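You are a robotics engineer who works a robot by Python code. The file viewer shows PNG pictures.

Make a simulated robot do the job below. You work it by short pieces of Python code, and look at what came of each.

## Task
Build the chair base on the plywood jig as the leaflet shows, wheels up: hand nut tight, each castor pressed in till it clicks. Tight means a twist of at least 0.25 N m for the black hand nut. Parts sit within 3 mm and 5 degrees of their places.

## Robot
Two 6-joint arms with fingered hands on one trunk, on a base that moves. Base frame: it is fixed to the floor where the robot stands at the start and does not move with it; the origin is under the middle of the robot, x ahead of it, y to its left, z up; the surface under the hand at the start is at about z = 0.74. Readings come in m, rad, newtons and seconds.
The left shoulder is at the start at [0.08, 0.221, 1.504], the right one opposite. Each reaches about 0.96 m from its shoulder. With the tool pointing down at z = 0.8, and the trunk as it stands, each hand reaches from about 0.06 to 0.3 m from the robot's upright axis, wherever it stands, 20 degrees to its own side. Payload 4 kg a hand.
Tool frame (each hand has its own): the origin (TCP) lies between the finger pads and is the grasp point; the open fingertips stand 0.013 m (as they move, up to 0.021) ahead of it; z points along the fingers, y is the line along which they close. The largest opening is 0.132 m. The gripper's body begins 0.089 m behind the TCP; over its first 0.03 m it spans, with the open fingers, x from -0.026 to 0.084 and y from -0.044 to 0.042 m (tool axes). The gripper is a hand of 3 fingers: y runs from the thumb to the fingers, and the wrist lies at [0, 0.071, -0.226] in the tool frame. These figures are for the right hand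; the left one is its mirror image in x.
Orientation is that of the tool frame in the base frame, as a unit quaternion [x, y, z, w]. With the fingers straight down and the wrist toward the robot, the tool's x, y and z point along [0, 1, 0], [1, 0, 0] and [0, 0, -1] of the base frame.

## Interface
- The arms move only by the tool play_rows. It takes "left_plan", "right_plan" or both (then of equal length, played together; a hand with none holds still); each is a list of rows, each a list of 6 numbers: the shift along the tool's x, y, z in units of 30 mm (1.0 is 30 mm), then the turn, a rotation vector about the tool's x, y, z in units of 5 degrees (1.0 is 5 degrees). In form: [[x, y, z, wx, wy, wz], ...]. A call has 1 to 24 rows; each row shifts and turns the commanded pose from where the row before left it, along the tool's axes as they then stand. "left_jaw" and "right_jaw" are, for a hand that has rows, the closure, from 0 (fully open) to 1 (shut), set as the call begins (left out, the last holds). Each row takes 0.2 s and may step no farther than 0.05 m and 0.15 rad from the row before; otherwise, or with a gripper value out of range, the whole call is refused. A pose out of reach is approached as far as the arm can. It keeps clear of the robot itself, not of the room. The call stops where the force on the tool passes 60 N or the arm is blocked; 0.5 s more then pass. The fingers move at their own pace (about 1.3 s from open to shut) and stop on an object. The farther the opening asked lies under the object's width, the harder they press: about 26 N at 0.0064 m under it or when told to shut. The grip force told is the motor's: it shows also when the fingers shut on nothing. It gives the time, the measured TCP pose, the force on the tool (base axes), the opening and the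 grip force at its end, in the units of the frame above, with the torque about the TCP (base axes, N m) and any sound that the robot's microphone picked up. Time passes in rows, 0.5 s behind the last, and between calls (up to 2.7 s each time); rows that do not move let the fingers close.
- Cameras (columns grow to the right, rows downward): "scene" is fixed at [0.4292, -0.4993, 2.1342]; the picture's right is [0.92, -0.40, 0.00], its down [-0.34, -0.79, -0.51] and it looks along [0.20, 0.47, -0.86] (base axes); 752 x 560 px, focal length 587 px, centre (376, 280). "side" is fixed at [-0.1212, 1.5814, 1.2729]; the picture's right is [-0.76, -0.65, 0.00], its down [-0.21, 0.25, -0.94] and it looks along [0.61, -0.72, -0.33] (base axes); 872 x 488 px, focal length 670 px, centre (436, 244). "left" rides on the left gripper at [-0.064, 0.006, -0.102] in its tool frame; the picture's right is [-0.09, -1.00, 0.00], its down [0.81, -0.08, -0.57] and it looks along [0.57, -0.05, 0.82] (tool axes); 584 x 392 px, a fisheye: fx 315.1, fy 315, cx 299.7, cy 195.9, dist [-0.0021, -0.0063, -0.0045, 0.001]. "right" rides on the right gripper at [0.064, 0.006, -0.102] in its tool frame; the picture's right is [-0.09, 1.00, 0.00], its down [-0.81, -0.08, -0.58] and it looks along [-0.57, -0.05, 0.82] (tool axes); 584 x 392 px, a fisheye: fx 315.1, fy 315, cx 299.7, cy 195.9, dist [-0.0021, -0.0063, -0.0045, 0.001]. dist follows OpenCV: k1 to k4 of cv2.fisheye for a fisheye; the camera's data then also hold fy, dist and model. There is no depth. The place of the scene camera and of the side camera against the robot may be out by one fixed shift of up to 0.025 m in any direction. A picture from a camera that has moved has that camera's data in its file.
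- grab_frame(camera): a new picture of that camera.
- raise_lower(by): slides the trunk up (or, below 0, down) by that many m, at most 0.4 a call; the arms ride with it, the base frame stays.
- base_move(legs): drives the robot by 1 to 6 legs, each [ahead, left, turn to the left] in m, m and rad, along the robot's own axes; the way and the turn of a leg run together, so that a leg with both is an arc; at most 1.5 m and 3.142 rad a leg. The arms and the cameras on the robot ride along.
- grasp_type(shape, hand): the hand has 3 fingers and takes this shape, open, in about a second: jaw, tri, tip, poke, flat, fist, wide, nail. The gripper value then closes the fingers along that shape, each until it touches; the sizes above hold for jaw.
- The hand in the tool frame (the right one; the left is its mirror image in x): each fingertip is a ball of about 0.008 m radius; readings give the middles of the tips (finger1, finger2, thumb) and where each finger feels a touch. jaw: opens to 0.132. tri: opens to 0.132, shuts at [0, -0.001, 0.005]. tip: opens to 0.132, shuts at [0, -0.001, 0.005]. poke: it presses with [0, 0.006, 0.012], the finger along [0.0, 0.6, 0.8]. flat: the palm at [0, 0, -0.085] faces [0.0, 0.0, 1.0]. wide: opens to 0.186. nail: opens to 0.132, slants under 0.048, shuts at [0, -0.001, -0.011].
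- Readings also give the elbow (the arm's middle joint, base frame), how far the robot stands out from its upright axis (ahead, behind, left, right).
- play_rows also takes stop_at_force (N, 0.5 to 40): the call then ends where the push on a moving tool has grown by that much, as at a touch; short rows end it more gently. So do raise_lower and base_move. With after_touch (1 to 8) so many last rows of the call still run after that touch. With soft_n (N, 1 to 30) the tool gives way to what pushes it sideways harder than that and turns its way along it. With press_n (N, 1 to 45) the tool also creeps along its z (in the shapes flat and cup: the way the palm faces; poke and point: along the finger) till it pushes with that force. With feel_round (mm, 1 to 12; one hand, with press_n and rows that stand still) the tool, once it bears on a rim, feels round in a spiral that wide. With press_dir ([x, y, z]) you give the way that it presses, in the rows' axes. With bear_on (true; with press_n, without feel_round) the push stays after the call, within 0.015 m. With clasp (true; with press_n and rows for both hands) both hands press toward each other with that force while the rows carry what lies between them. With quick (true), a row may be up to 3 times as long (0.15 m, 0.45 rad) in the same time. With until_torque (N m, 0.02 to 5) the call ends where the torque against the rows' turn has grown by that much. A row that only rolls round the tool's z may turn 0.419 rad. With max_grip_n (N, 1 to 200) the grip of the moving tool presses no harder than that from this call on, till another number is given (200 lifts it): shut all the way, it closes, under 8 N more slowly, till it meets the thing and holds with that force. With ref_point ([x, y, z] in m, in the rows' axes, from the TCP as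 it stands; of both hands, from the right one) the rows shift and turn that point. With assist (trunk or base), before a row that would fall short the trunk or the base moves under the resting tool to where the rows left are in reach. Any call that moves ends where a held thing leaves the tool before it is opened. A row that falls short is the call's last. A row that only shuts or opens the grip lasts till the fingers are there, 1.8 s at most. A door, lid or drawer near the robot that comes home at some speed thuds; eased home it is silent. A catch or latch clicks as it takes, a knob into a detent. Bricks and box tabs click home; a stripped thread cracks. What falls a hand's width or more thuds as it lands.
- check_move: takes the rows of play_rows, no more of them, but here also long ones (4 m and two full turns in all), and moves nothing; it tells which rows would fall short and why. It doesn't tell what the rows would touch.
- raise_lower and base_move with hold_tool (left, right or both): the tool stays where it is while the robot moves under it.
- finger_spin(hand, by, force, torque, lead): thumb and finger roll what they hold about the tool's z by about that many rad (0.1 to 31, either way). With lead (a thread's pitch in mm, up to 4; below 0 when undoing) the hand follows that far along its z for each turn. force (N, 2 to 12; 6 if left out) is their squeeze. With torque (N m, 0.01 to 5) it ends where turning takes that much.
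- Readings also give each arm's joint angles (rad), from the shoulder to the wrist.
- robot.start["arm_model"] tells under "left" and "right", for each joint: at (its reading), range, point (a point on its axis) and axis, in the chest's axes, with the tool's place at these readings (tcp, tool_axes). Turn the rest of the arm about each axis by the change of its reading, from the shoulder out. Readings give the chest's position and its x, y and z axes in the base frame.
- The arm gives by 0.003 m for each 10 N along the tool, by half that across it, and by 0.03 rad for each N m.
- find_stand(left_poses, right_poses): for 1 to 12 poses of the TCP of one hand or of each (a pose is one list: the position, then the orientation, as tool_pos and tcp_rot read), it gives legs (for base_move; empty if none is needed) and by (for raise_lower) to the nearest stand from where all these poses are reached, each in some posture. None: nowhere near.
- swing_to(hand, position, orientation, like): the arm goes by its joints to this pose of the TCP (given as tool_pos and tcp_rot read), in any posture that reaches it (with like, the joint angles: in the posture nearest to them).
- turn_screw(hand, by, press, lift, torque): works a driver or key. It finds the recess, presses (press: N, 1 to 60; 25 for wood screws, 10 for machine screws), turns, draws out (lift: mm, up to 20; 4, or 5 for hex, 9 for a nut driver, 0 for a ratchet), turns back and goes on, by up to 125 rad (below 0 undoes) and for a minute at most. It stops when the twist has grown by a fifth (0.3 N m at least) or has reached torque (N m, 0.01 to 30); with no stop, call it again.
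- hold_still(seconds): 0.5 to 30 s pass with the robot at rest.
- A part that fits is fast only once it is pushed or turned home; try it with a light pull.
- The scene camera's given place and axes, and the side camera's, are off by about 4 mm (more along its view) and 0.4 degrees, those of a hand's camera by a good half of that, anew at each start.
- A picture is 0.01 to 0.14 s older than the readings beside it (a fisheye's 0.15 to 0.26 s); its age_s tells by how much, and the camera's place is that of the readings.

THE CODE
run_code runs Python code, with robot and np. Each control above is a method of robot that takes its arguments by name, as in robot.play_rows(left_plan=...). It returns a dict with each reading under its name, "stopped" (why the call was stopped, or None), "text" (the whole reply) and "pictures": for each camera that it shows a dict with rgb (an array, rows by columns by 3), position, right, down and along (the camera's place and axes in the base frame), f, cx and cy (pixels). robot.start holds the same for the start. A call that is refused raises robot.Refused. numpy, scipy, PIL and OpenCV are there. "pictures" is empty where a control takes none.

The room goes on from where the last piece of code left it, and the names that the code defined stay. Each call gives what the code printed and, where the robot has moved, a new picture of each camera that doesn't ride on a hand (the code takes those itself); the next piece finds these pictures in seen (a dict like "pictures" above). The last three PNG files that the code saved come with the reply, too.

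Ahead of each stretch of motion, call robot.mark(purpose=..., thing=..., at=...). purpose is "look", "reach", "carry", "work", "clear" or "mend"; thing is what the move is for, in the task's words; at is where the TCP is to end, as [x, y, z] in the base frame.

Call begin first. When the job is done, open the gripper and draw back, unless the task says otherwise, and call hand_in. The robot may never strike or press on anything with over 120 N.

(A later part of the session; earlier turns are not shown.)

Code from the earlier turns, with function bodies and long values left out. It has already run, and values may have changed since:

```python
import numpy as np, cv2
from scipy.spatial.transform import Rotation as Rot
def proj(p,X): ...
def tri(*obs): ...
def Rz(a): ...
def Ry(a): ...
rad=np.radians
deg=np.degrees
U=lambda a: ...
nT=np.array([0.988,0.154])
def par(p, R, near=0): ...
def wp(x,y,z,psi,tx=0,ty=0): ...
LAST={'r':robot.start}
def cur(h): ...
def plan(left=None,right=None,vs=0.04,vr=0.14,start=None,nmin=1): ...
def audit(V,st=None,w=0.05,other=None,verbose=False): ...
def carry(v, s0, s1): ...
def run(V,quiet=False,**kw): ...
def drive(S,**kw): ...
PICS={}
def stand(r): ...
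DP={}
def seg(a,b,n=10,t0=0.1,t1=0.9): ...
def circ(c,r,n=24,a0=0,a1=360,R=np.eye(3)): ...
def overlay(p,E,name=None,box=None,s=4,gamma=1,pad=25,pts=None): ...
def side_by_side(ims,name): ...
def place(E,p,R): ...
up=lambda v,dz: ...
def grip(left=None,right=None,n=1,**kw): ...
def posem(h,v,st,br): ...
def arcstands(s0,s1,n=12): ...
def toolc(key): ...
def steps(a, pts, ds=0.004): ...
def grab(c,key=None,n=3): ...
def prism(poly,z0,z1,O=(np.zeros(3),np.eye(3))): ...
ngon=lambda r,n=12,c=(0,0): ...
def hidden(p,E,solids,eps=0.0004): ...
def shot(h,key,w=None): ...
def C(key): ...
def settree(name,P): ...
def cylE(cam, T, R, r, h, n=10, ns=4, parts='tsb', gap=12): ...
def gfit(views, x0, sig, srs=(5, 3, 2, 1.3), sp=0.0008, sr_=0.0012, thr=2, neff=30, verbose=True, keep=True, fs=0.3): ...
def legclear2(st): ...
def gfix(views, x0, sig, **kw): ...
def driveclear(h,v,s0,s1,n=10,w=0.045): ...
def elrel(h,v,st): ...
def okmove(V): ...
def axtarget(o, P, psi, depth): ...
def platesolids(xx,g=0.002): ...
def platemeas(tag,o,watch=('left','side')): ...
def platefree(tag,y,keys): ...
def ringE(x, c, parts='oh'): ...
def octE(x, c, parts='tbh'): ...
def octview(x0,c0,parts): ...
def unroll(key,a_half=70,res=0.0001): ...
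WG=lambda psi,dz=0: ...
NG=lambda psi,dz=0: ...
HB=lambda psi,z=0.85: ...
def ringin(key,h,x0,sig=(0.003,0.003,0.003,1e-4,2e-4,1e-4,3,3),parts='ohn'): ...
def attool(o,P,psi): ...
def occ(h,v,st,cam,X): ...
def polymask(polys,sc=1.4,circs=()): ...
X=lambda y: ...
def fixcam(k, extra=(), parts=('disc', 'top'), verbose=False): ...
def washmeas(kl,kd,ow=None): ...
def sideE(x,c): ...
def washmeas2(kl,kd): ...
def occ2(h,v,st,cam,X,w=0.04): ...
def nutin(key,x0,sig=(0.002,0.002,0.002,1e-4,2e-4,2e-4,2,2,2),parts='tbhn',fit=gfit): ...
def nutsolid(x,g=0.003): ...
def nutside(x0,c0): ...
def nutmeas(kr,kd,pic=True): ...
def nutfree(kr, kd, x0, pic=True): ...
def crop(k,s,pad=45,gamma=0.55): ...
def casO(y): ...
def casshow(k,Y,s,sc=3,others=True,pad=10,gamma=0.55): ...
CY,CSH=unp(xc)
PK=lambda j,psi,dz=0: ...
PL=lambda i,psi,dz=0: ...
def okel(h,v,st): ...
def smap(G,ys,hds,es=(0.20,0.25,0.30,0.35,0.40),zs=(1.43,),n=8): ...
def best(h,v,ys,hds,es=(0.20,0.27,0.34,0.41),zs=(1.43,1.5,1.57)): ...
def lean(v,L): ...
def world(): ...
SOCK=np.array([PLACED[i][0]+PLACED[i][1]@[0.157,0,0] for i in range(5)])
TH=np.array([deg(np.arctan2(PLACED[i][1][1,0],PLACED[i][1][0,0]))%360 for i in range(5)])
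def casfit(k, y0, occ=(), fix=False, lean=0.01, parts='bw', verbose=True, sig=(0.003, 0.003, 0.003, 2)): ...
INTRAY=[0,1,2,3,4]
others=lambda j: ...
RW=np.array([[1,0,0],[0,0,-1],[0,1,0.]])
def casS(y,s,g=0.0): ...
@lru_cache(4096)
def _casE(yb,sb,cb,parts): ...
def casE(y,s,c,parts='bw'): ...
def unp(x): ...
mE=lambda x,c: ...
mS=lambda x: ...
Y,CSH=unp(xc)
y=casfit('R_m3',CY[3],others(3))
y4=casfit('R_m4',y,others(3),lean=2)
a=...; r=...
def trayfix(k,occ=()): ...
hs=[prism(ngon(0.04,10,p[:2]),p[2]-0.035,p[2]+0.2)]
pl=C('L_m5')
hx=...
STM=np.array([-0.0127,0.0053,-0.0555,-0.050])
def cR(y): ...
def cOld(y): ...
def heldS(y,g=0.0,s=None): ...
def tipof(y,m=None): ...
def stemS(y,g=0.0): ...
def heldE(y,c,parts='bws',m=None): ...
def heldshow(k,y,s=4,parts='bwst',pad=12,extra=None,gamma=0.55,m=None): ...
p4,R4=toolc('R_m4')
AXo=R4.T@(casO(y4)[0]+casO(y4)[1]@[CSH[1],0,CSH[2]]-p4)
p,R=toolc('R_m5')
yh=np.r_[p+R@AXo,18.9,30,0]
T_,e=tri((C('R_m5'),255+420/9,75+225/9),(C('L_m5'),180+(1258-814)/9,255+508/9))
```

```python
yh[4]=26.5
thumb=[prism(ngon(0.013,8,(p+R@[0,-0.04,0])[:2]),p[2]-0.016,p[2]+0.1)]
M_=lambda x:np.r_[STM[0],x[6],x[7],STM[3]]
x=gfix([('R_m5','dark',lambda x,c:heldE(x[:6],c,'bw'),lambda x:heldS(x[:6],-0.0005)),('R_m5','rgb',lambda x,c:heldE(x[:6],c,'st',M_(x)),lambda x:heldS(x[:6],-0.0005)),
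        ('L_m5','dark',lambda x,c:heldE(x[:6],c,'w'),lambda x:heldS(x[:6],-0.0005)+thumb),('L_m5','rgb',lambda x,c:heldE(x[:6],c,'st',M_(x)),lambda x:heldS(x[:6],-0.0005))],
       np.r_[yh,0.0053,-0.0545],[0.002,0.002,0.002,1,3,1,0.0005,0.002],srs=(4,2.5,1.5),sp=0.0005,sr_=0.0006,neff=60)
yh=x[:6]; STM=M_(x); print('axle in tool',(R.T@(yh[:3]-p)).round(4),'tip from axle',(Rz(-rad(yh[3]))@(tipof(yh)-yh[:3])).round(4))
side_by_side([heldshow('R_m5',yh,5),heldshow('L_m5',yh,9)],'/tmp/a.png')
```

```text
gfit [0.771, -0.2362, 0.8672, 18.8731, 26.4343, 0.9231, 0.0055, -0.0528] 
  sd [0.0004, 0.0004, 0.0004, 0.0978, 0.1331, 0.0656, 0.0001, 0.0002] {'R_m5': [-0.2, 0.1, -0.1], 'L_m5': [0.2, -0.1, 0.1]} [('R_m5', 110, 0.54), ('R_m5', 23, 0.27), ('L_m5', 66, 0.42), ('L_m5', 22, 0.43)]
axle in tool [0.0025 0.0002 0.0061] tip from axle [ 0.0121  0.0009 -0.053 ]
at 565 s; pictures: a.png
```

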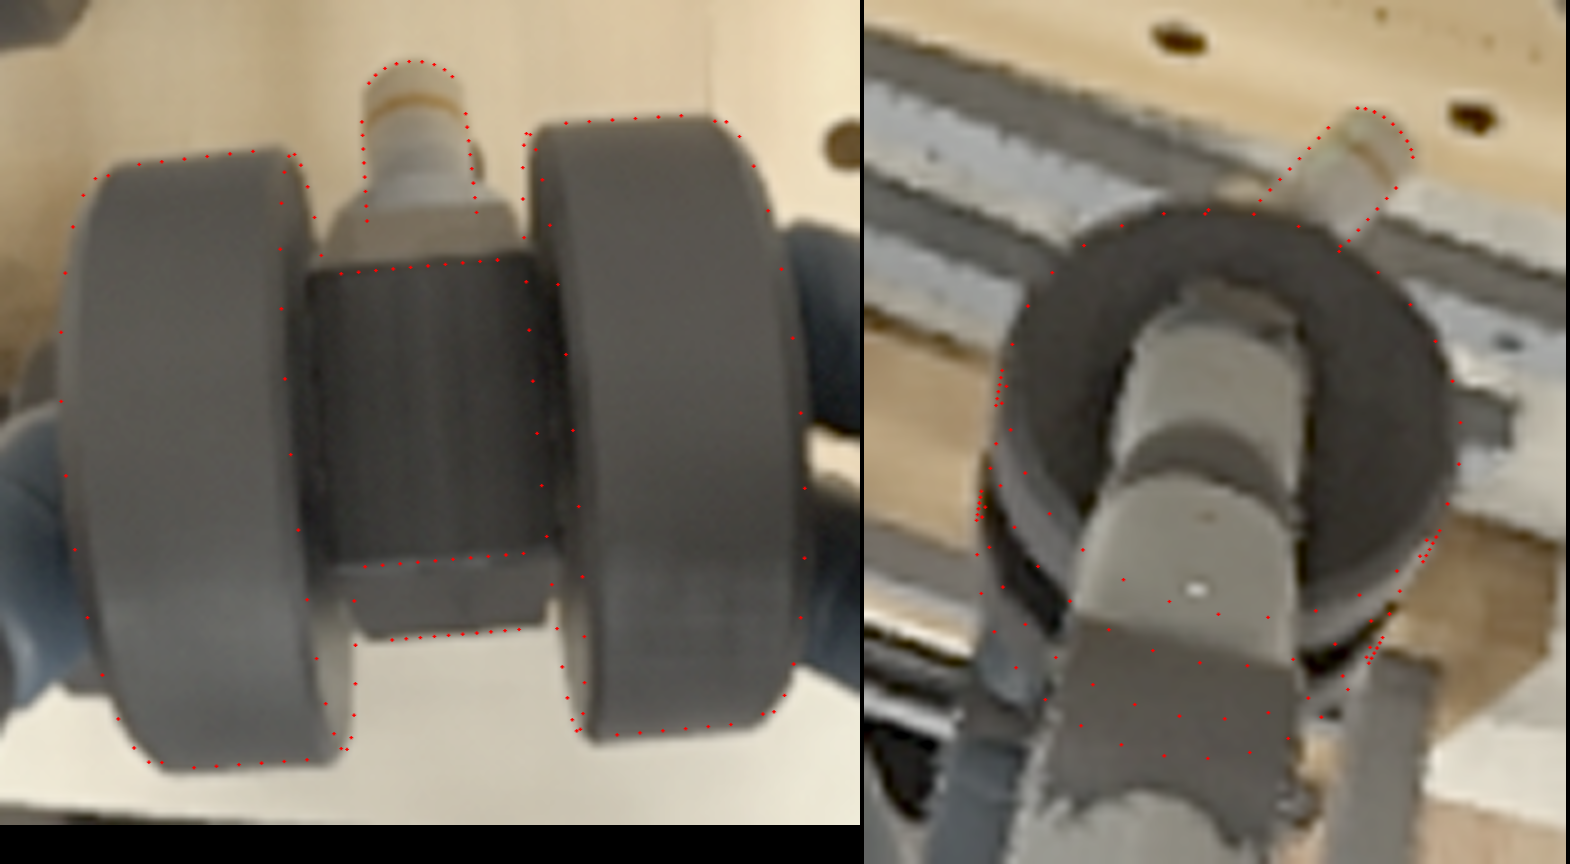

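```python
def castree():
    P=[]
    for i in INTRAY:
        O=casO(CY[i]); c=O[0]+O[1]@[CSH[1],0,CSH[2]]
        P+=[c+O[1]@[rr*np.cos(t),yy,rr*np.sin(t)] for t in np.linspace(0,2*np.pi,24,endpoint=False) for yy in (-0.024,-0.01,0.01,0.024) for rr in (0.0245,0.012)]
    settree('castors',np.array(P) if P else None)
castree(); s0=stand(LAST['r']); AXo=np.array([0.0025,0.0003,0.006])
def axpose(i,psi,u,z,o):
    # tool pose that puts the axle u out from socket i's axis and z over its mouth
    return attool(o,np.r_[SOCK[i,:2]+u*U(TH[i]),SOCK[i,2]+0.008+z],psi)
g4=axpose(4,TH[4]-90-360,-0.0118,0.063,AXo); e4=axpose(4,TH[4]-90-360,0.0127,0.0316,AXo); print(g4,e4)
tR=wp(0.712,-0.30,0.92,-88)
for S4 in ([0.10,0.82,0.4,1.43],[0.11,0.80,0.4,1.43],[0.12,0.78,0.45,1.43],[0.10,0.80,0.3,1.43]):
    S4=np.array(S4); print(S4,[round(posem('right',v,S4,-1),2) for v in (g4,e4)],elrel('right',e4,S4),'legs',round(min(legclear2(s) for s in arcstands(s0,S4,30)),3),'edge',round(min(0.553-nT@s[:2] for s in arcstands(s0,S4,30)),3))
    print('   ',driveclear('right',tR,s0,S4,n=30),driveclear('left',cur('left'),s0,S4,n=30,w=0.075),carry(tR,s0,S4).round(3),carry(cur('left'),s0,S4).round(3))
```

```text
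[   0.7341    0.6588    0.8679 -153.4105    0.        0.    ] [   0.7451    0.6369    0.8365 -153.4105    0.        0.    ]
[0.1  0.82 0.4  1.43] [np.float64(0.4), np.float64(0.49)] (array([ 0.15 , -0.26 ,  1.054]), array([ 0.5 ,  0.11,  1.59,  0.39, -1.12,  2.51])) legs 0.071 edge 0.236
    (np.float64(0.08210395208540527), 'castors') (np.float64(0.11768161337923248), 'leafD') [  0.472   0.924   0.919 -64.474   0.      0.   ] [   0.341    1.184    0.906 -122.168   -0.36    -0.203]
[0.11 0.8  0.4  1.43] [np.float64(0.35), np.float64(0.44)] (array([ 0.141, -0.251,  1.052]), array([ 0.45,  0.08,  1.63,  0.36, -1.11,  2.56])) legs 0.071 edge 0.234
    (np.float64(0.08216377019946051), 'castors') (np.float64(0.11758366917939668), 'leafD') [  0.482   0.904   0.919 -64.474   0.      0.   ] [   0.351    1.164    0.906 -122.168   -0.36    -0.203]
[0.12 0.78 0.45 1.43] [np.float64(0.32), np.float64(0.41)] (array([ 0.124, -0.244,  1.048]), array([ 0.48,  0.03,  1.69,  0.35, -1.11,  2.59])) legs 0.076 edge 0.227
    (np.float64(0.08205808792075339), 'castors') (np.float64(0.11659898708401474), 'leafD') [  0.486   0.902   0.919 -61.61    0.      0.   ] [   0.343    1.156    0.906 -119.303   -0.35    -0.22 ]
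[0.1  0.8  0.3  1.43] [np.float64(0.32), np.float64(0.41)] (array([ 0.171, -0.251,  1.058]), array([ 0.32,  0.15,  1.54,  0.34, -1.08,  2.59])) legs 0.069 edge 0.25
    (np.float64(0.08207773218220724), 'castors') (np.float64(0.1181771094457789), 'leafD') [  0.48    0.866   0.919 -70.204   0.      0.   ] [   0.376    1.138    0.906 -127.897   -0.379   -0.166]
at 565 s; pictures: none, as the robot has not moved
```

```python
S4=np.array([0.11,0.80,0.4,1.43])
V=plan(right=[wp(0.755,-0.25,0.91,-75),tR],vs=0.03); ok=okmove(V); print(ok)
if ok[0]:
    r=run(V); r=drive(S4); shot('right','R_m6'); grab('side','D_m6',n=6)
    side_by_side([cv2.resize(PICS['R_m6']['rgb'],None,fx=2,fy=2)],'/tmp/a.png')
```

```text
(True, 'every row is in reach')
right [  0.7112  -0.3006   0.9201 -87.823    0.0022  -0.1146] F [0.4, -0.4, -0.8] T [-0.01, -0.04, 0.0] w 0.0459 g 25.9
  stand [ 0.3294 -0.247  -0.0106  1.431 ] t 567.4 ["right joints allow a turn about the tool's z of: [0.873, -0.524]", 'right_touch: [[0.0124, 0.0251, 0.0058], [-0.0125, 0.0259, 0.0047], [0.0, -0.0248, 0.0027]]']
left [   0.3488    1.1626    0.9072 -121.7964   -0.2831   -0.1576] F [0.2, 1.2, -0.9] T [0.01, -0.03, -0.03] w 0.0767 g 0.1
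right [  0.4782   0.9028   0.9187 -63.8733   0.2492  -0.0598] F [-0.1, 0.6, -1.6] T [0.03, 0.03, 0.0] w 0.0459 g 25.9
  stand [0.1085 0.7958 0.4061 1.4308] t 573.3 ['right_touch: [[0.0122, 0.025, 0.0045], [-0.0106, 0.0251, 0.005], [0.0001, -0.0253, 0.003]]']
at 573 s; pictures: scene, side, a.png
```

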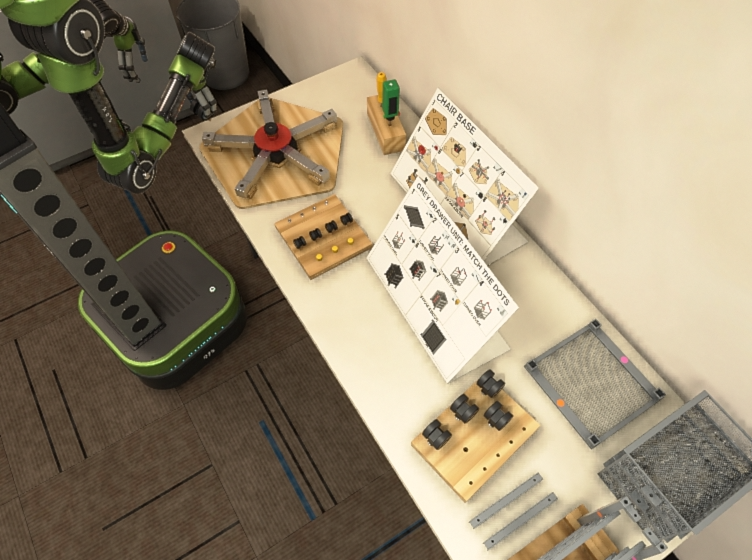

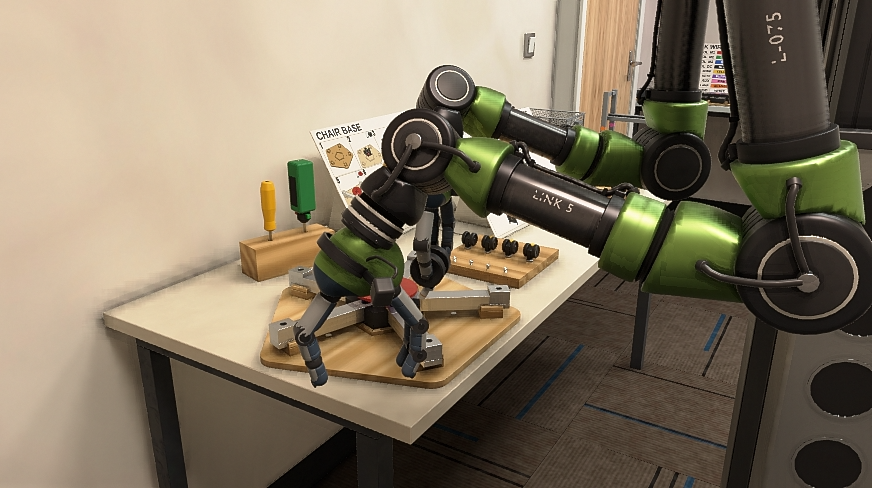

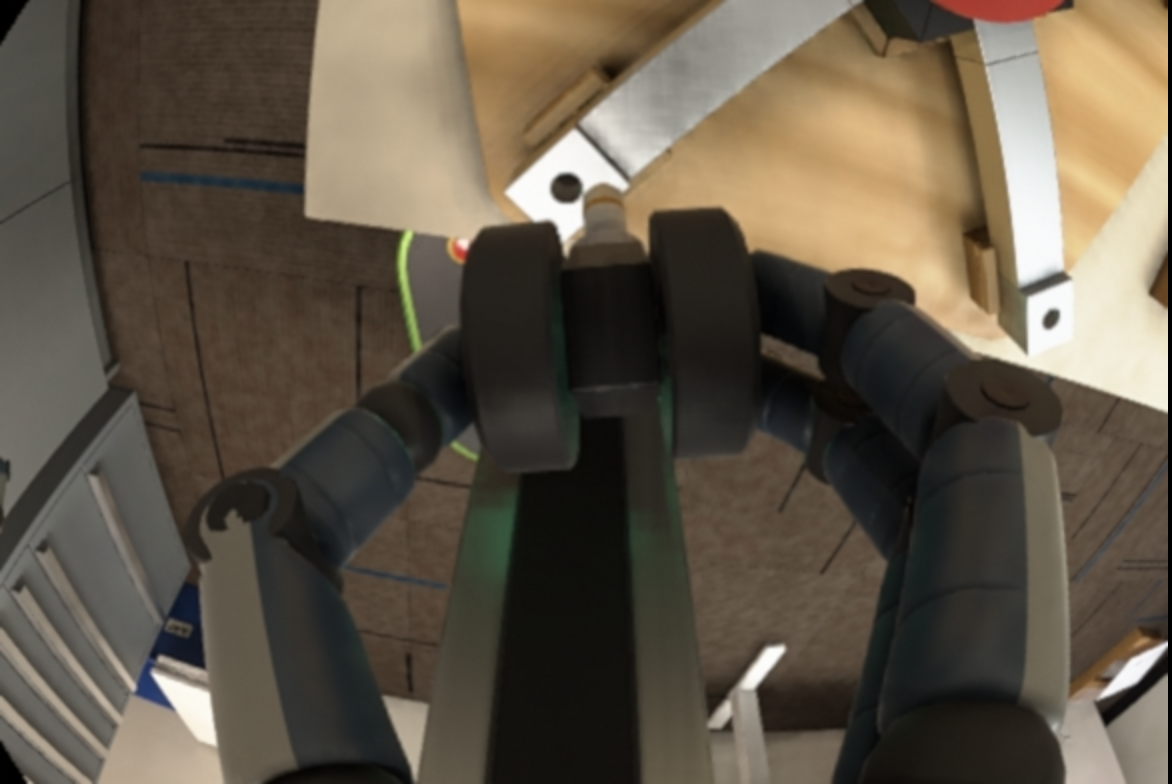

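```python
def heldfit(k,y0,fix=True,sig=(0.001,0.001,0.0007,1,3,0.7),tip=True):
    vw=[(k,'dark',lambda x,c:heldE(x,c,'bw'),lambda x:heldS(x,-0.0005))]+([(k,'rgb',lambda x,c:heldE(x,c,'st'),lambda x:heldS(x,-0.0005))] if tip else [])
    return gfix(vw,y0,sig,srs=(5,3,1.5),neff=60,verbose=False)
def held0(k,o,dyaw,al):
    p,R=toolc(k); return np.r_[p+R@o,par(p,R)[3]+dyaw,al,0.5]
def camfix(k,y):
    DP[k]=np.zeros(6); fixcam(k,heldS(y,0.002)+stemS(y,0.002),parts=('disc',),verbose=True)
k='R_m6'; DP[k]=np.zeros(6); y=held0(k,AXo,90,26.4); camfix(k,y); y=heldfit(k,held0(k,AXo,90,26.4)); p,R=toolc(k); print(y,(R.T@(y[:3]-p)).round(4),(R.T@(tipof(y)-p)).round(4))
hx=gfix([(k,'rgb',lambda x,c:circ(np.r_[x[:3]],x[3],24))],np.r_[SOCK[2]+[0,0,0.008],0.0058],[0.002,0.002,0.0002,0.001],srs=(3,1.5)); print(hx[:3]-SOCK[2])
overlay(C(k),circ(hx[:3],hx[3],24),'/tmp/a.png',s=14,pad=14,gamma=0.6)
g4=axpose(4,TH[4]-90-360,-0.0118,0.064,AXo)
V=plan(right=[wp(0.58,0.77,0.925,-105),wp(0.705,0.672,0.905,-148),up(g4,0.010),g4],vs=0.035); audit(V); print(okmove(V)); print(V['right'].round(3))
```

```text
multi [0. 0. 0. 0. 0. 0.] sd [3. 3. 3.] {'R_m6': [-0.2, -0.8, -0.7]} [('R_m6', 0, 258, 0.2)]
[ 0.4802  0.9028  0.9125 25.8934 26.8699  0.3579] [0.003  0.0002 0.0056] [ 0.0154 -0.0003  0.0585]
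gfit [0.4727, 0.9151, 0.7982, 0.0057] 
  sd [0.0001, 0.0001, 0.0002, 0.0001] {'R_m6': [0.0, -0.0, -0.0]} [('R_m6', 24, 0.07)]
[-0.0001  0.0001  0.008 ]
right: 14 rows, joint margin 0.30 (row 0, joint 4), max step 0.10, clear 0.189 holder (row 14), end q [ 0.4   0.06  1.75  0.31 -1.18  2.66]
   arm gap 0.168 (row 0)
(True, 'every row is in reach')
[[   0.478    0.903    0.919  -63.873    0.249   -0.06 ]
 [   0.485    0.893    0.92   -66.646    0.224   -0.054]
 [   0.498    0.871    0.922  -72.588    0.172   -0.041]
 [   0.517    0.844    0.924  -80.51     0.107   -0.026]
 [   0.537    0.818    0.925  -88.432    0.053   -0.013]
 [   0.557    0.794    0.925  -96.355    0.015   -0.004]
 [   0.578    0.772    0.925 -104.278    0.      -0.   ]
 [   0.599    0.752    0.924 -112.2      0.       0.   ]
 [   0.619    0.733    0.923 -120.123    0.       0.   ]
 [   0.64     0.716    0.92  -128.045    0.       0.   ]
 [   0.663    0.699    0.916 -135.968    0.       0.   ]
 [   0.689    0.681    0.91  -143.89     0.       0.   ]
 [   0.717    0.666    0.899 -150.504    0.       0.   ]
 [   0.734    0.659    0.881 -153.374    0.       0.   ]
 [   0.734    0.659    0.869 -153.411    0.       0.   ]]
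at 573 s; pictures: scene, side, a.png
```

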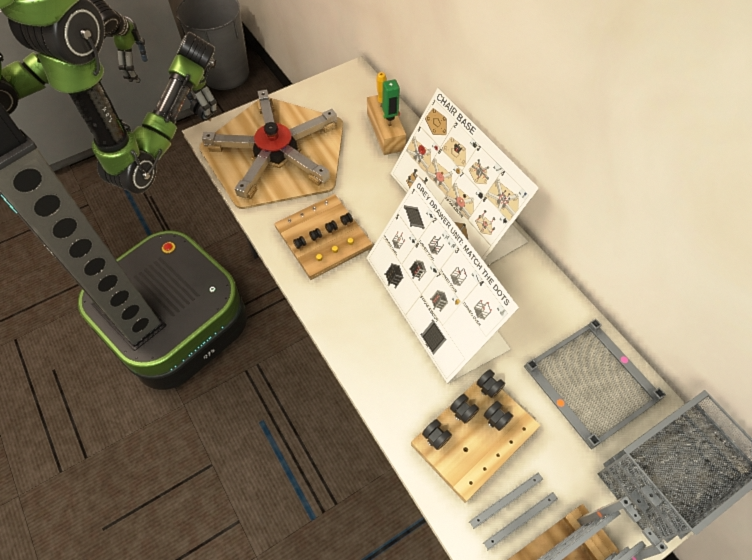

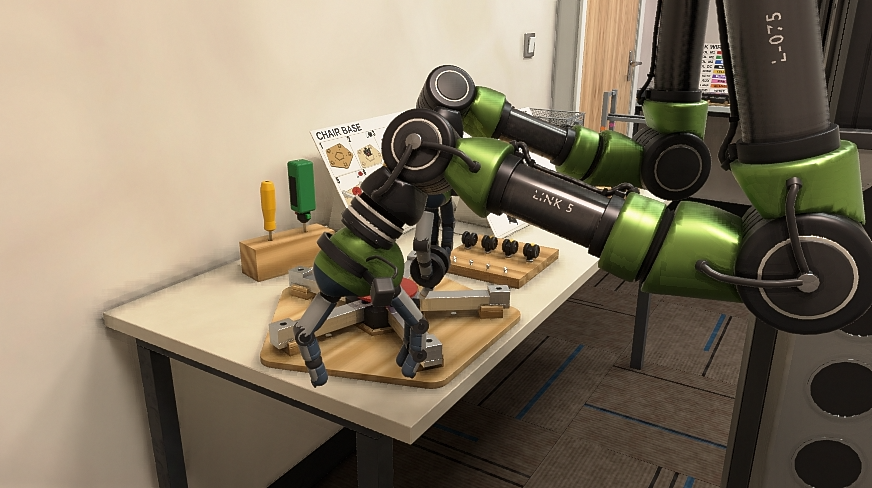

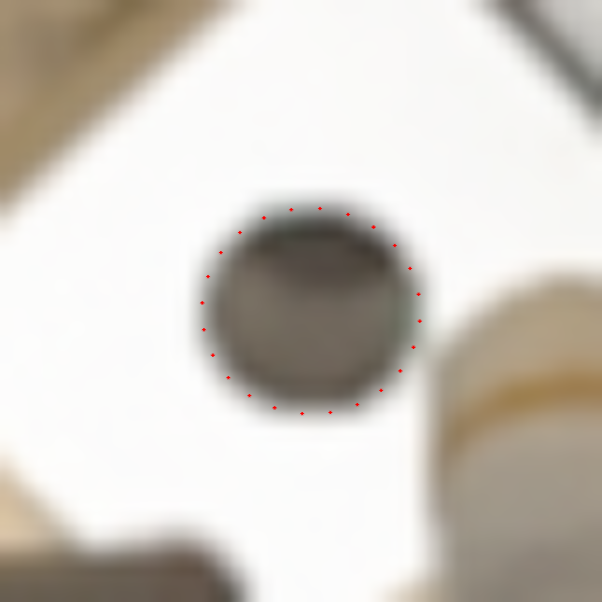

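```python
robot.mark(purpose='carry',thing='castor',at=[float(x) for x in e4[:3]])
r=run(V)
def legax(i,P): return Rz(-rad(TH[i]))@(np.array(P)-SOCK[i]-[0,0,0.008])
def casmeas(h,k,i,o,dyaw,al,tip=True,pic=True,take=True):
    if take: shot(h,k)
    DP[k]=np.zeros(6); y=heldfit(k,held0(k,o,dyaw,al),tip=tip); p0,R0_=toolc(k); ol=R0_.T@(y[:3]-p0); camfix(k,y)
    p,R=toolc(k); y=heldfit(k,np.r_[p+R@o,y[3:]],tip=tip)
    print('axle (u,v,z mm)',(legax(i,y[:3])*1e3).round(1),'tip',(legax(i,tipof(y))*1e3).round(1),'swing %.1f roll %.1f yaw-leg %.1f'%(y[4],y[5],(y[3]-TH[i]+180)%360-180),'axle in tool',(R.T@(y[:3]-p)).round(4))
    if pic:
        Ew,Sw=world(); pc=C(k); E=Ew[np.linalg.norm(Ew[:,:2]-SOCK[i,:2],axis=1)<0.045]; E=E[~hidden(pc,E,Sw+heldS(y)+stemS(y))]
        side_by_side([heldshow(k,y,4,parts='bwst' if tip else 'bw',extra=E,pad=8)],'/tmp/a.png')
    return y
y=casmeas('right','R_m7',4,AXo,90,26.6)
```

```text
right [   0.7307    0.6573    0.8691 -153.3426   -0.2552    0.0228] F [-0.1, -0.1, -0.4] T [0.01, -0.01, 0.01] w 0.0459 g 25.8
  stand [0.1085 0.7963 0.4061 1.4308] t 576.6 ["right joints allow a turn about the tool's z of: [0.175, -1.571]", 'right_touch: [[0.0124, 0.0252, 0.0049], [-0.0116, 0.0251, 0.0046], [0.0001, -0.025, 0.0037]]']
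multi [0. 0. 0. 0. 0. 0.] sd [3. 3. 3.] {'R_m7': [-0.4, 0.6, 0.6]} [('R_m7', 0, 459, 0.33)]
axle (u,v,z mm) [-12.1  -3.4  64.9] tip [ 2.7 -3.1 12.6] swing 29.4 roll 0.3 yaw-leg 0.0 axle in tool [0.0025 0.0001 0.0059]
at 577 s; pictures: scene, side, a.png
```

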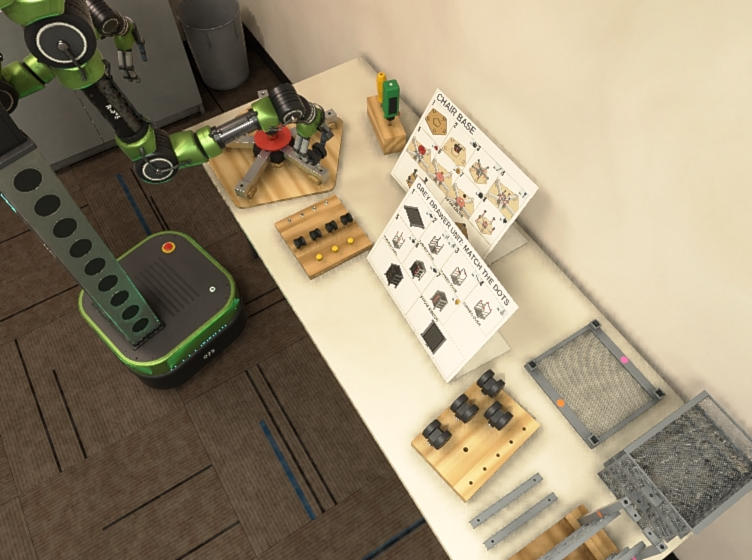

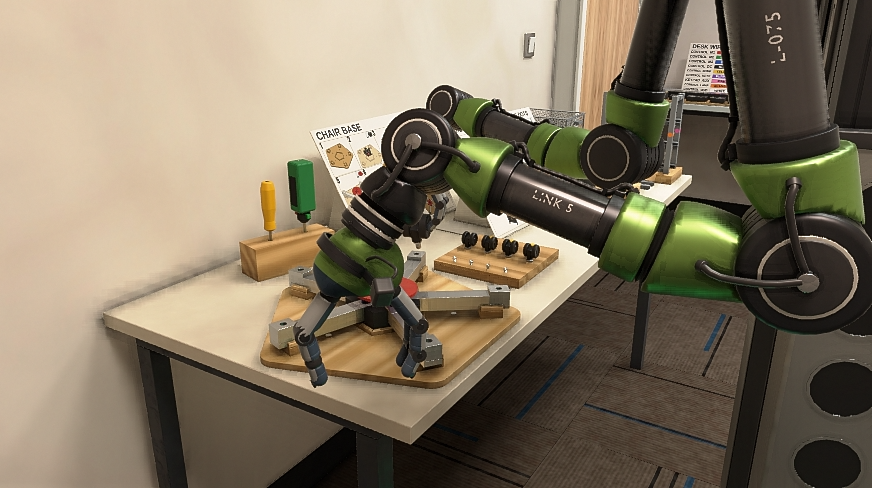

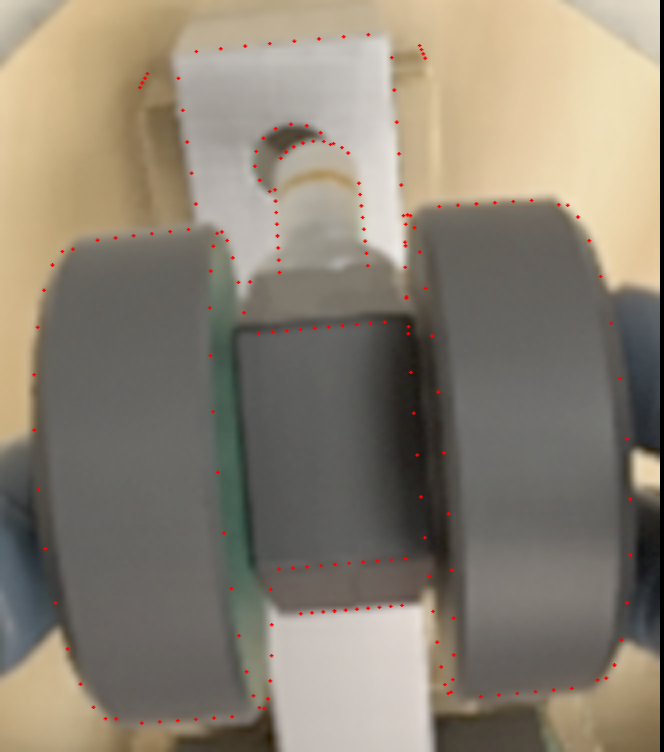

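```python
def legmove(h,i,pts,ds=0.004,**kw):
    # shifts (mm, along the leg, across, up) from where the hand is now
    a=cur(h); R=Rz(rad(TH[i])); W=[a+np.r_[R@np.array(q,float)*1e-3,0,0,0] for q in pts]; assert max(np.linalg.norm(w[:3]-a[:3]) for w in W)<0.045
    return run({h:steps(a,W,ds)},**kw)
t=legax(4,tipof(y))*1e3; d=np.array([0.85*(0.3-t[0]),-0.85*t[1],4.2-t[2]]); print(d)
r=legmove('right',4,[d*[1,1,0.5],d],ds=0.006)
y=casmeas('right','R_m8',4,AXo,90,y[4]); grab('side','D_m8',n=6)
overlay(C('D_m8'),np.vstack([heldE(y,C('D_m8')['position'],'st'),circ(SOCK[4]+[0,0,0.008],0.0058,10)]),'/tmp/b.png',s=16,pad=14,gamma=0.7)
```

```text
[-2.0822  2.6173 -8.4293]
right [   0.7338    0.6603    0.8601 -153.3426   -0.2179   -0.1349] F [-0.5, -0.2, -0.4] T [0.0, -0.03, -0.03] w 0.0459 g 26.3
  stand [0.1088 0.7963 0.4061 1.4308] t 577.4 ["right joints allow a turn about the tool's z of: [0.175, -1.571]", 'right_touch: [[0.0133, 0.025, 0.0052], [-0.0118, 0.0253, 0.0055], [-0.0005, -0.0251, 0.0035]]']
multi [0. 0. 0. 0. 0. 0.] sd [3. 3. 3.] {'R_m8': [-1.4, 1.3, 0.7]} [('R_m8', 0, 477, 0.37)]
axle (u,v,z mm) [-14.5  -0.   56.5] tip [0.5 0.4 4.2] swing 29.6 roll 0.4 yaw-leg 0.1 axle in tool [0.0026 0.0001 0.0057]
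at 577 s; pictures: scene, side, a.png, b.png
```

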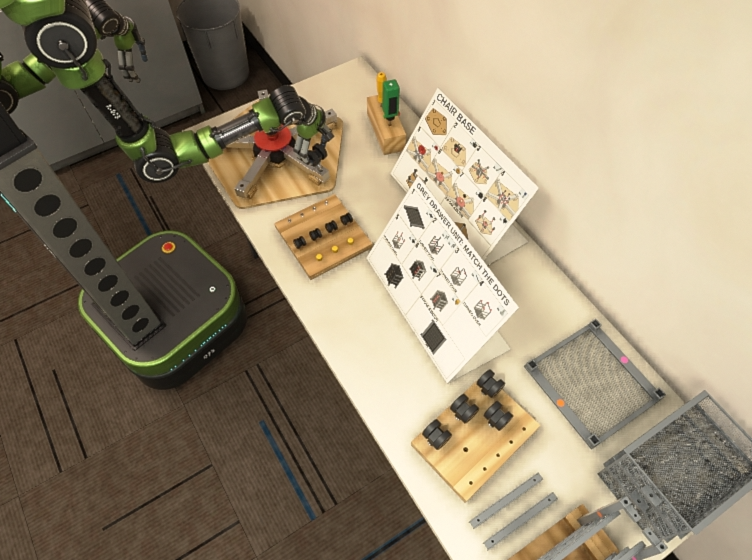

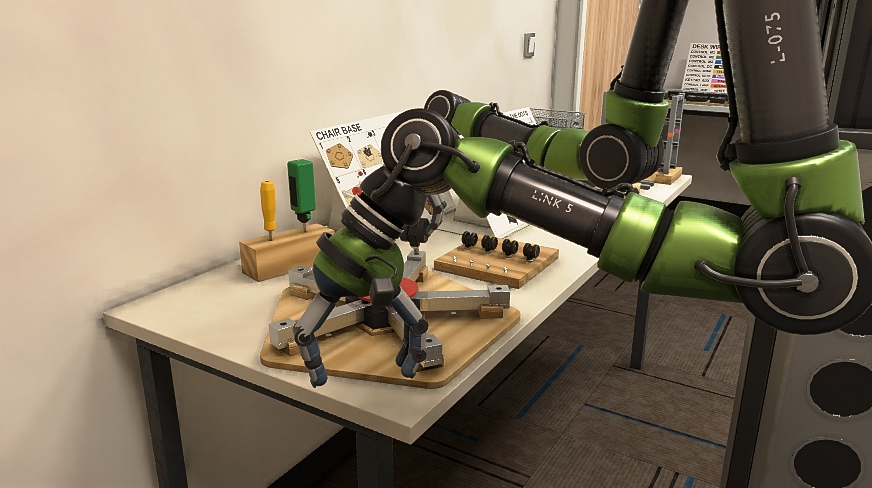

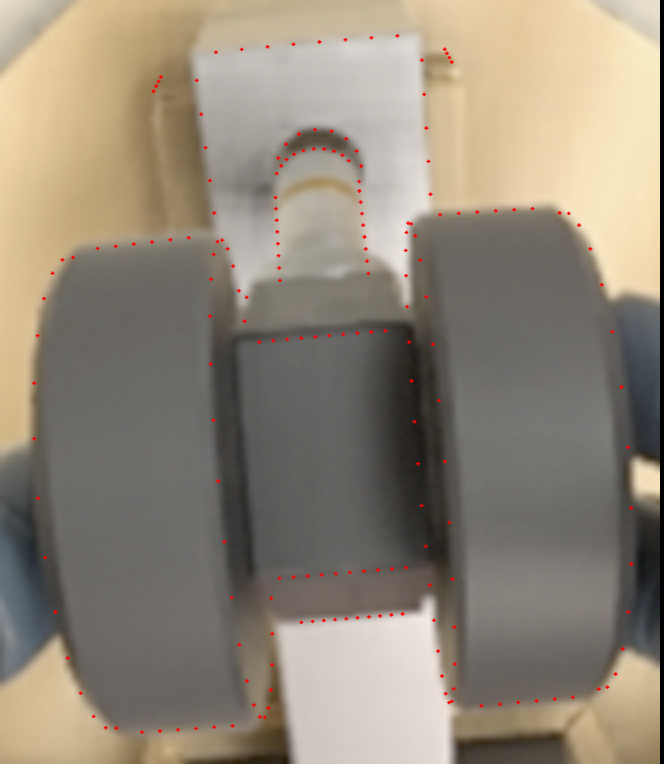

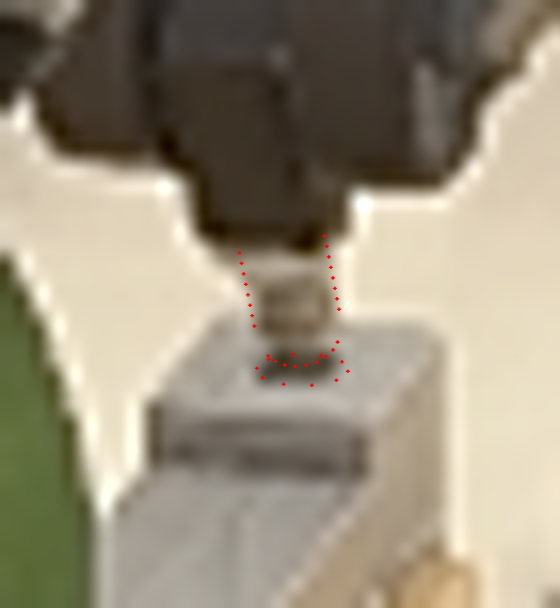

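```python
r=legmove('right',4,[[0,-0.2,-4.5],[1.5,-0.3,-7.5]],ds=0.0015,stop_at_force=2.2)
y=casmeas('right','R_m9',4,AXo,90,y[4]); grab('side','D_m9',n=6)
overlay(C('D_m9'),np.vstack([heldE(y,C('D_m9')['position'],'st'),circ(SOCK[4]+[0,0,0.008],0.0058,10)]),'/tmp/b.png',s=16,pad=14,gamma=0.7)
```

```text
STOPPED: stopped in row 7 (right hand): the force on the tool changed by as much as was asked; the commanded pose now lies on the row's line, as far along as the tool got
right [   0.7349    0.661     0.8559 -153.3426   -0.2179   -0.1349] F [-0.7, 0.4, -0.6] T [0.02, 0.06, -0.04] w 0.0458 g 26.4
  stand [0.1087 0.7962 0.4061 1.4308] t 579.6 ["right joints allow a turn about the tool's z of: [0.175, -1.571]", "stopped in row 7 (right hand): the force on the tool changed by as much as was asked; the commanded pose now lies on the row's line, as far along as the tool got", 'right_touch: [[0.0122, 0.0253, 0.0049], [-0.0107, 0.0241, 0.0042], [0.0, -0.0252, 0.0039]]']
multi [0. 0. 0. 0. 0. 0.] sd [3. 3. 3.] {'R_m9': [-1.0, 0.3, -1.7]} [('R_m9', 0, 477, 0.37)]
axle (u,v,z mm) [-12.8   1.8  49.9] tip [ 2.2  0.6 -2.3] swing 29.5 roll -1.3 yaw-leg -0.1 axle in tool [ 0.0027 -0.0007  0.0053]
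at 580 s; pictures: scene, side, a.png, b.png
```

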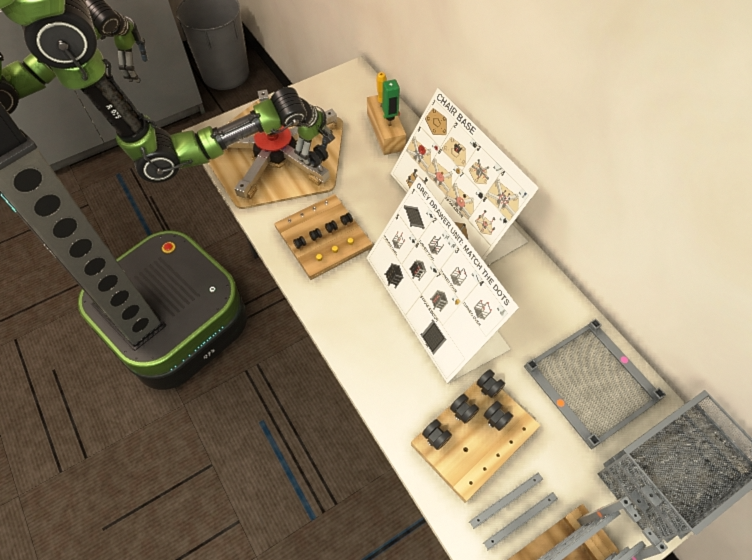

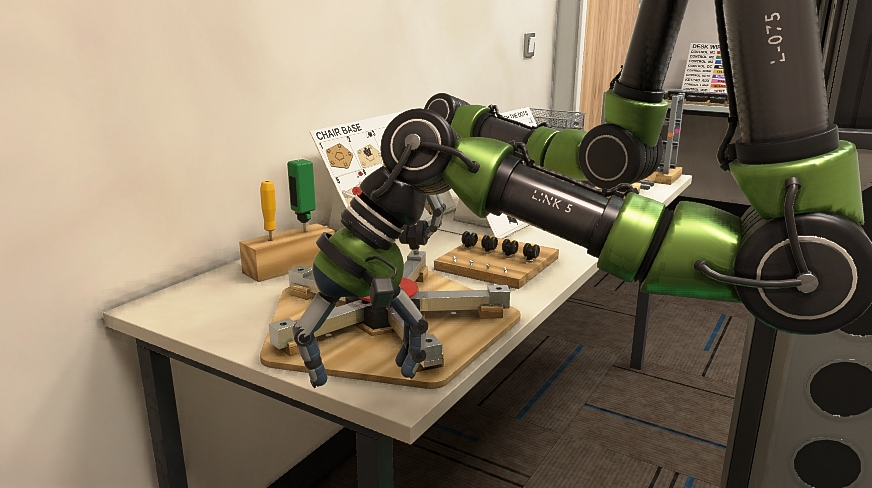

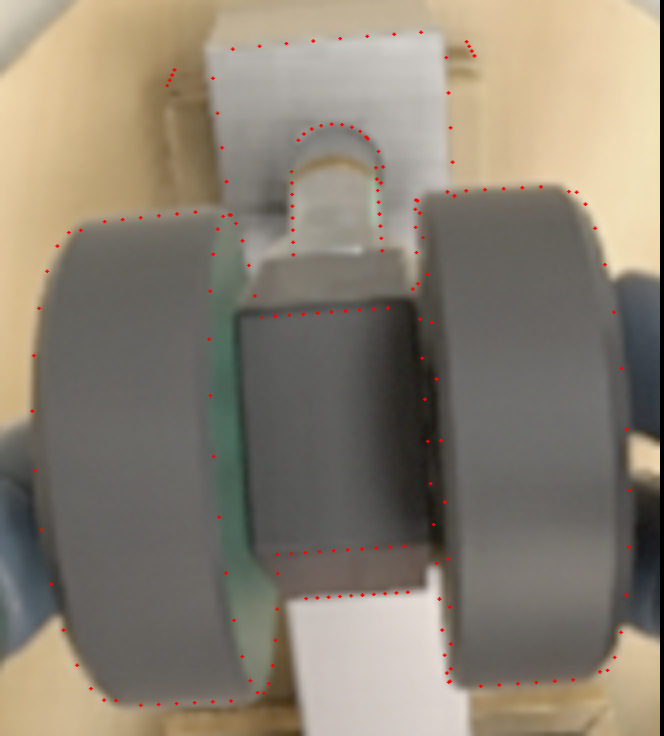

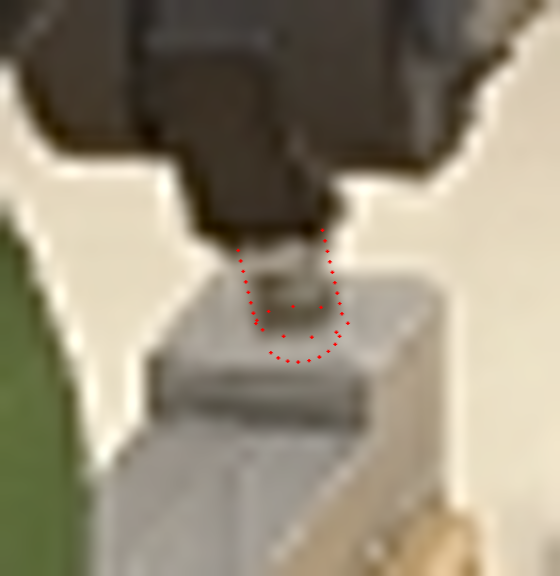

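```python
robot.mark(purpose='work',thing='castor',at=[float(x) for x in e4[:3]])
r=legmove('right',4,[[13,-1.3,0],[19.2,-1.5,-0.7],[25.0,-1.6,-3.4]],ds=0.0033,stop_at_force=10)
shot('right','R_n0'); p,R=toolc('R_n0'); ua=legax(4,p+R@AXo)[0]; al=deg(np.arcsin((0.0-ua)/0.0543))+13.5; print('expected swing',al)
y=casmeas('right','R_n0',4,AXo,90,al,tip=False,take=False); grab('side','D_n0',n=6)
overlay(C('D_n0'),np.vstack([heldE(y,C('D_n0')['position'],'s'),circ(SOCK[4]+[0,0,0.008],0.0058,10)]),'/tmp/b.png',s=16,pad=14,gamma=0.7)
```

```text
right [   0.7457    0.6369    0.8509 -153.3426   -0.2552    0.0228] F [-1.0, -0.4, -1.0] T [-0.01, 0.03, 0.05] w 0.0458 g 26.2
  stand [0.1087 0.7961 0.4061 1.4308] t 581.6 ["right joints allow a turn about the tool's z of: [0.349, -1.571]", 'right_touch: [[0.0126, 0.0244, 0.0053], [-0.0105, 0.025, 0.0051], [0.0, -0.0254, 0.0029]]']
expected swing -0.31349332043128086
multi [0. 0. 0. 0. 0. 0.] sd [3. 3. 3.] {'R_n0': [-2.0, 2.0, -1.1]} [('R_n0', 0, 464, 0.37)]
axle (u,v,z mm) [10.3  1.6 45.6] tip [-1.9  1.2 -7.3] swing 0.4 roll -0.5 yaw-leg 0.1 axle in tool [ 0.0025 -0.0008  0.0061]
at 582 s; pictures: scene, side, a.png, b.png
```

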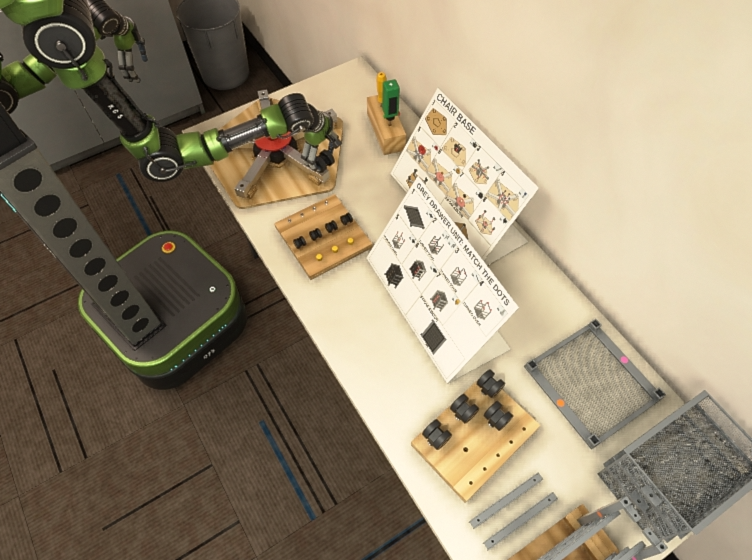

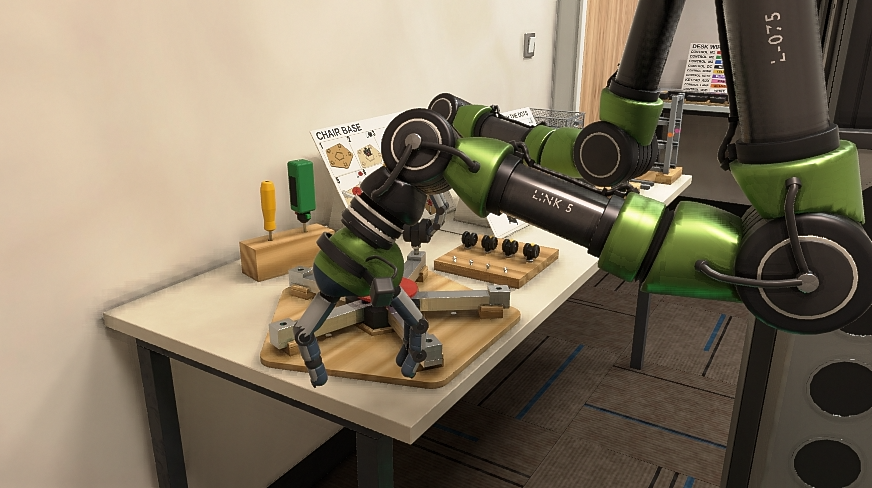

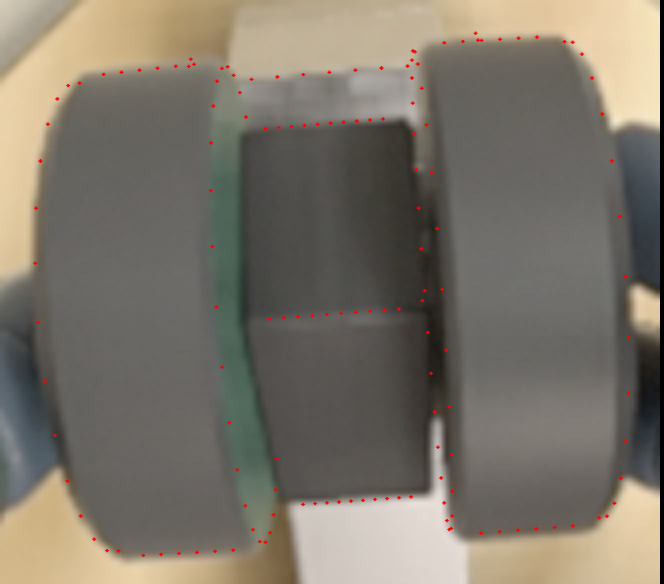

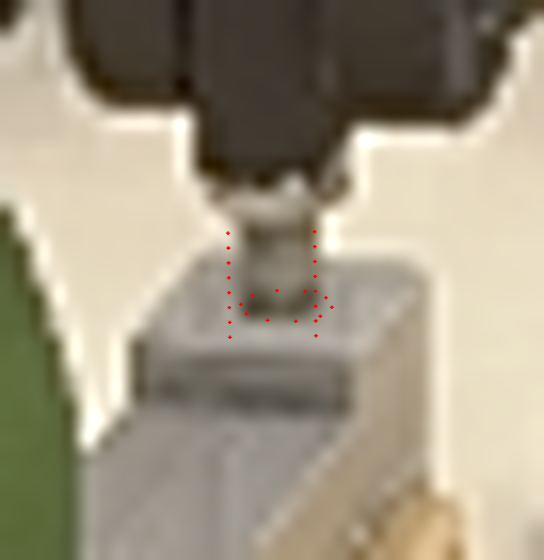

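```python
r=legmove('right',4,[[0,0,-19]],ds=0.002,stop_at_force=15); print([l for l in r['text'].split('\n') if 'sound' in l or 'click' in l or 'micro' in l],r['right_fingertips'])
y=casmeas('right','R_n1',4,AXo,90,0,tip=False); grab('side','D_n1',n=6)
overlay(C('D_n1'),np.vstack([circ(SOCK[4]+[0,0,0.008],0.0058,10)]),'/tmp/b.png',s=14,pad=20,gamma=0.7)
```

```text
right [   0.7452    0.6368    0.8362 -153.4401    0.2551   -0.023 ] F [0.8, -0.7, 7.5] T [0.02, -0.06, 0.02] w 0.0459 g 26.0
  stand [0.1076 0.7976 0.4061 1.4299] t 583.9 ["right joints allow a turn about the tool's z of: [0.349, -1.745]", 'heard: snap', 'right_touch: [[0.013, 0.0258, 0.0047], [-0.0117, 0.0258, 0.0052], [0.0002, -0.025, 0.0027]]']
[] [[0.0115, 0.0297, 0.0038], [-0.012, 0.0304, 0.004], [0.0002, -0.0316, 0.0032]]
multi [0. 0. 0. 0. 0. 0.] sd [3. 3. 3.] {'R_n1': [-0.5, 0.2, 0.4]} [('R_n1', 0, 398, 0.39)]
axle (u,v,z mm) [12.9  0.6 32.4] tip [ -2.    0.4 -19.8] swing -2.3 roll -0.3 yaw-leg -0.2 axle in tool [ 0.0026 -0.0007  0.0057]
at 584 s; pictures: scene, side, a.png, b.png
```

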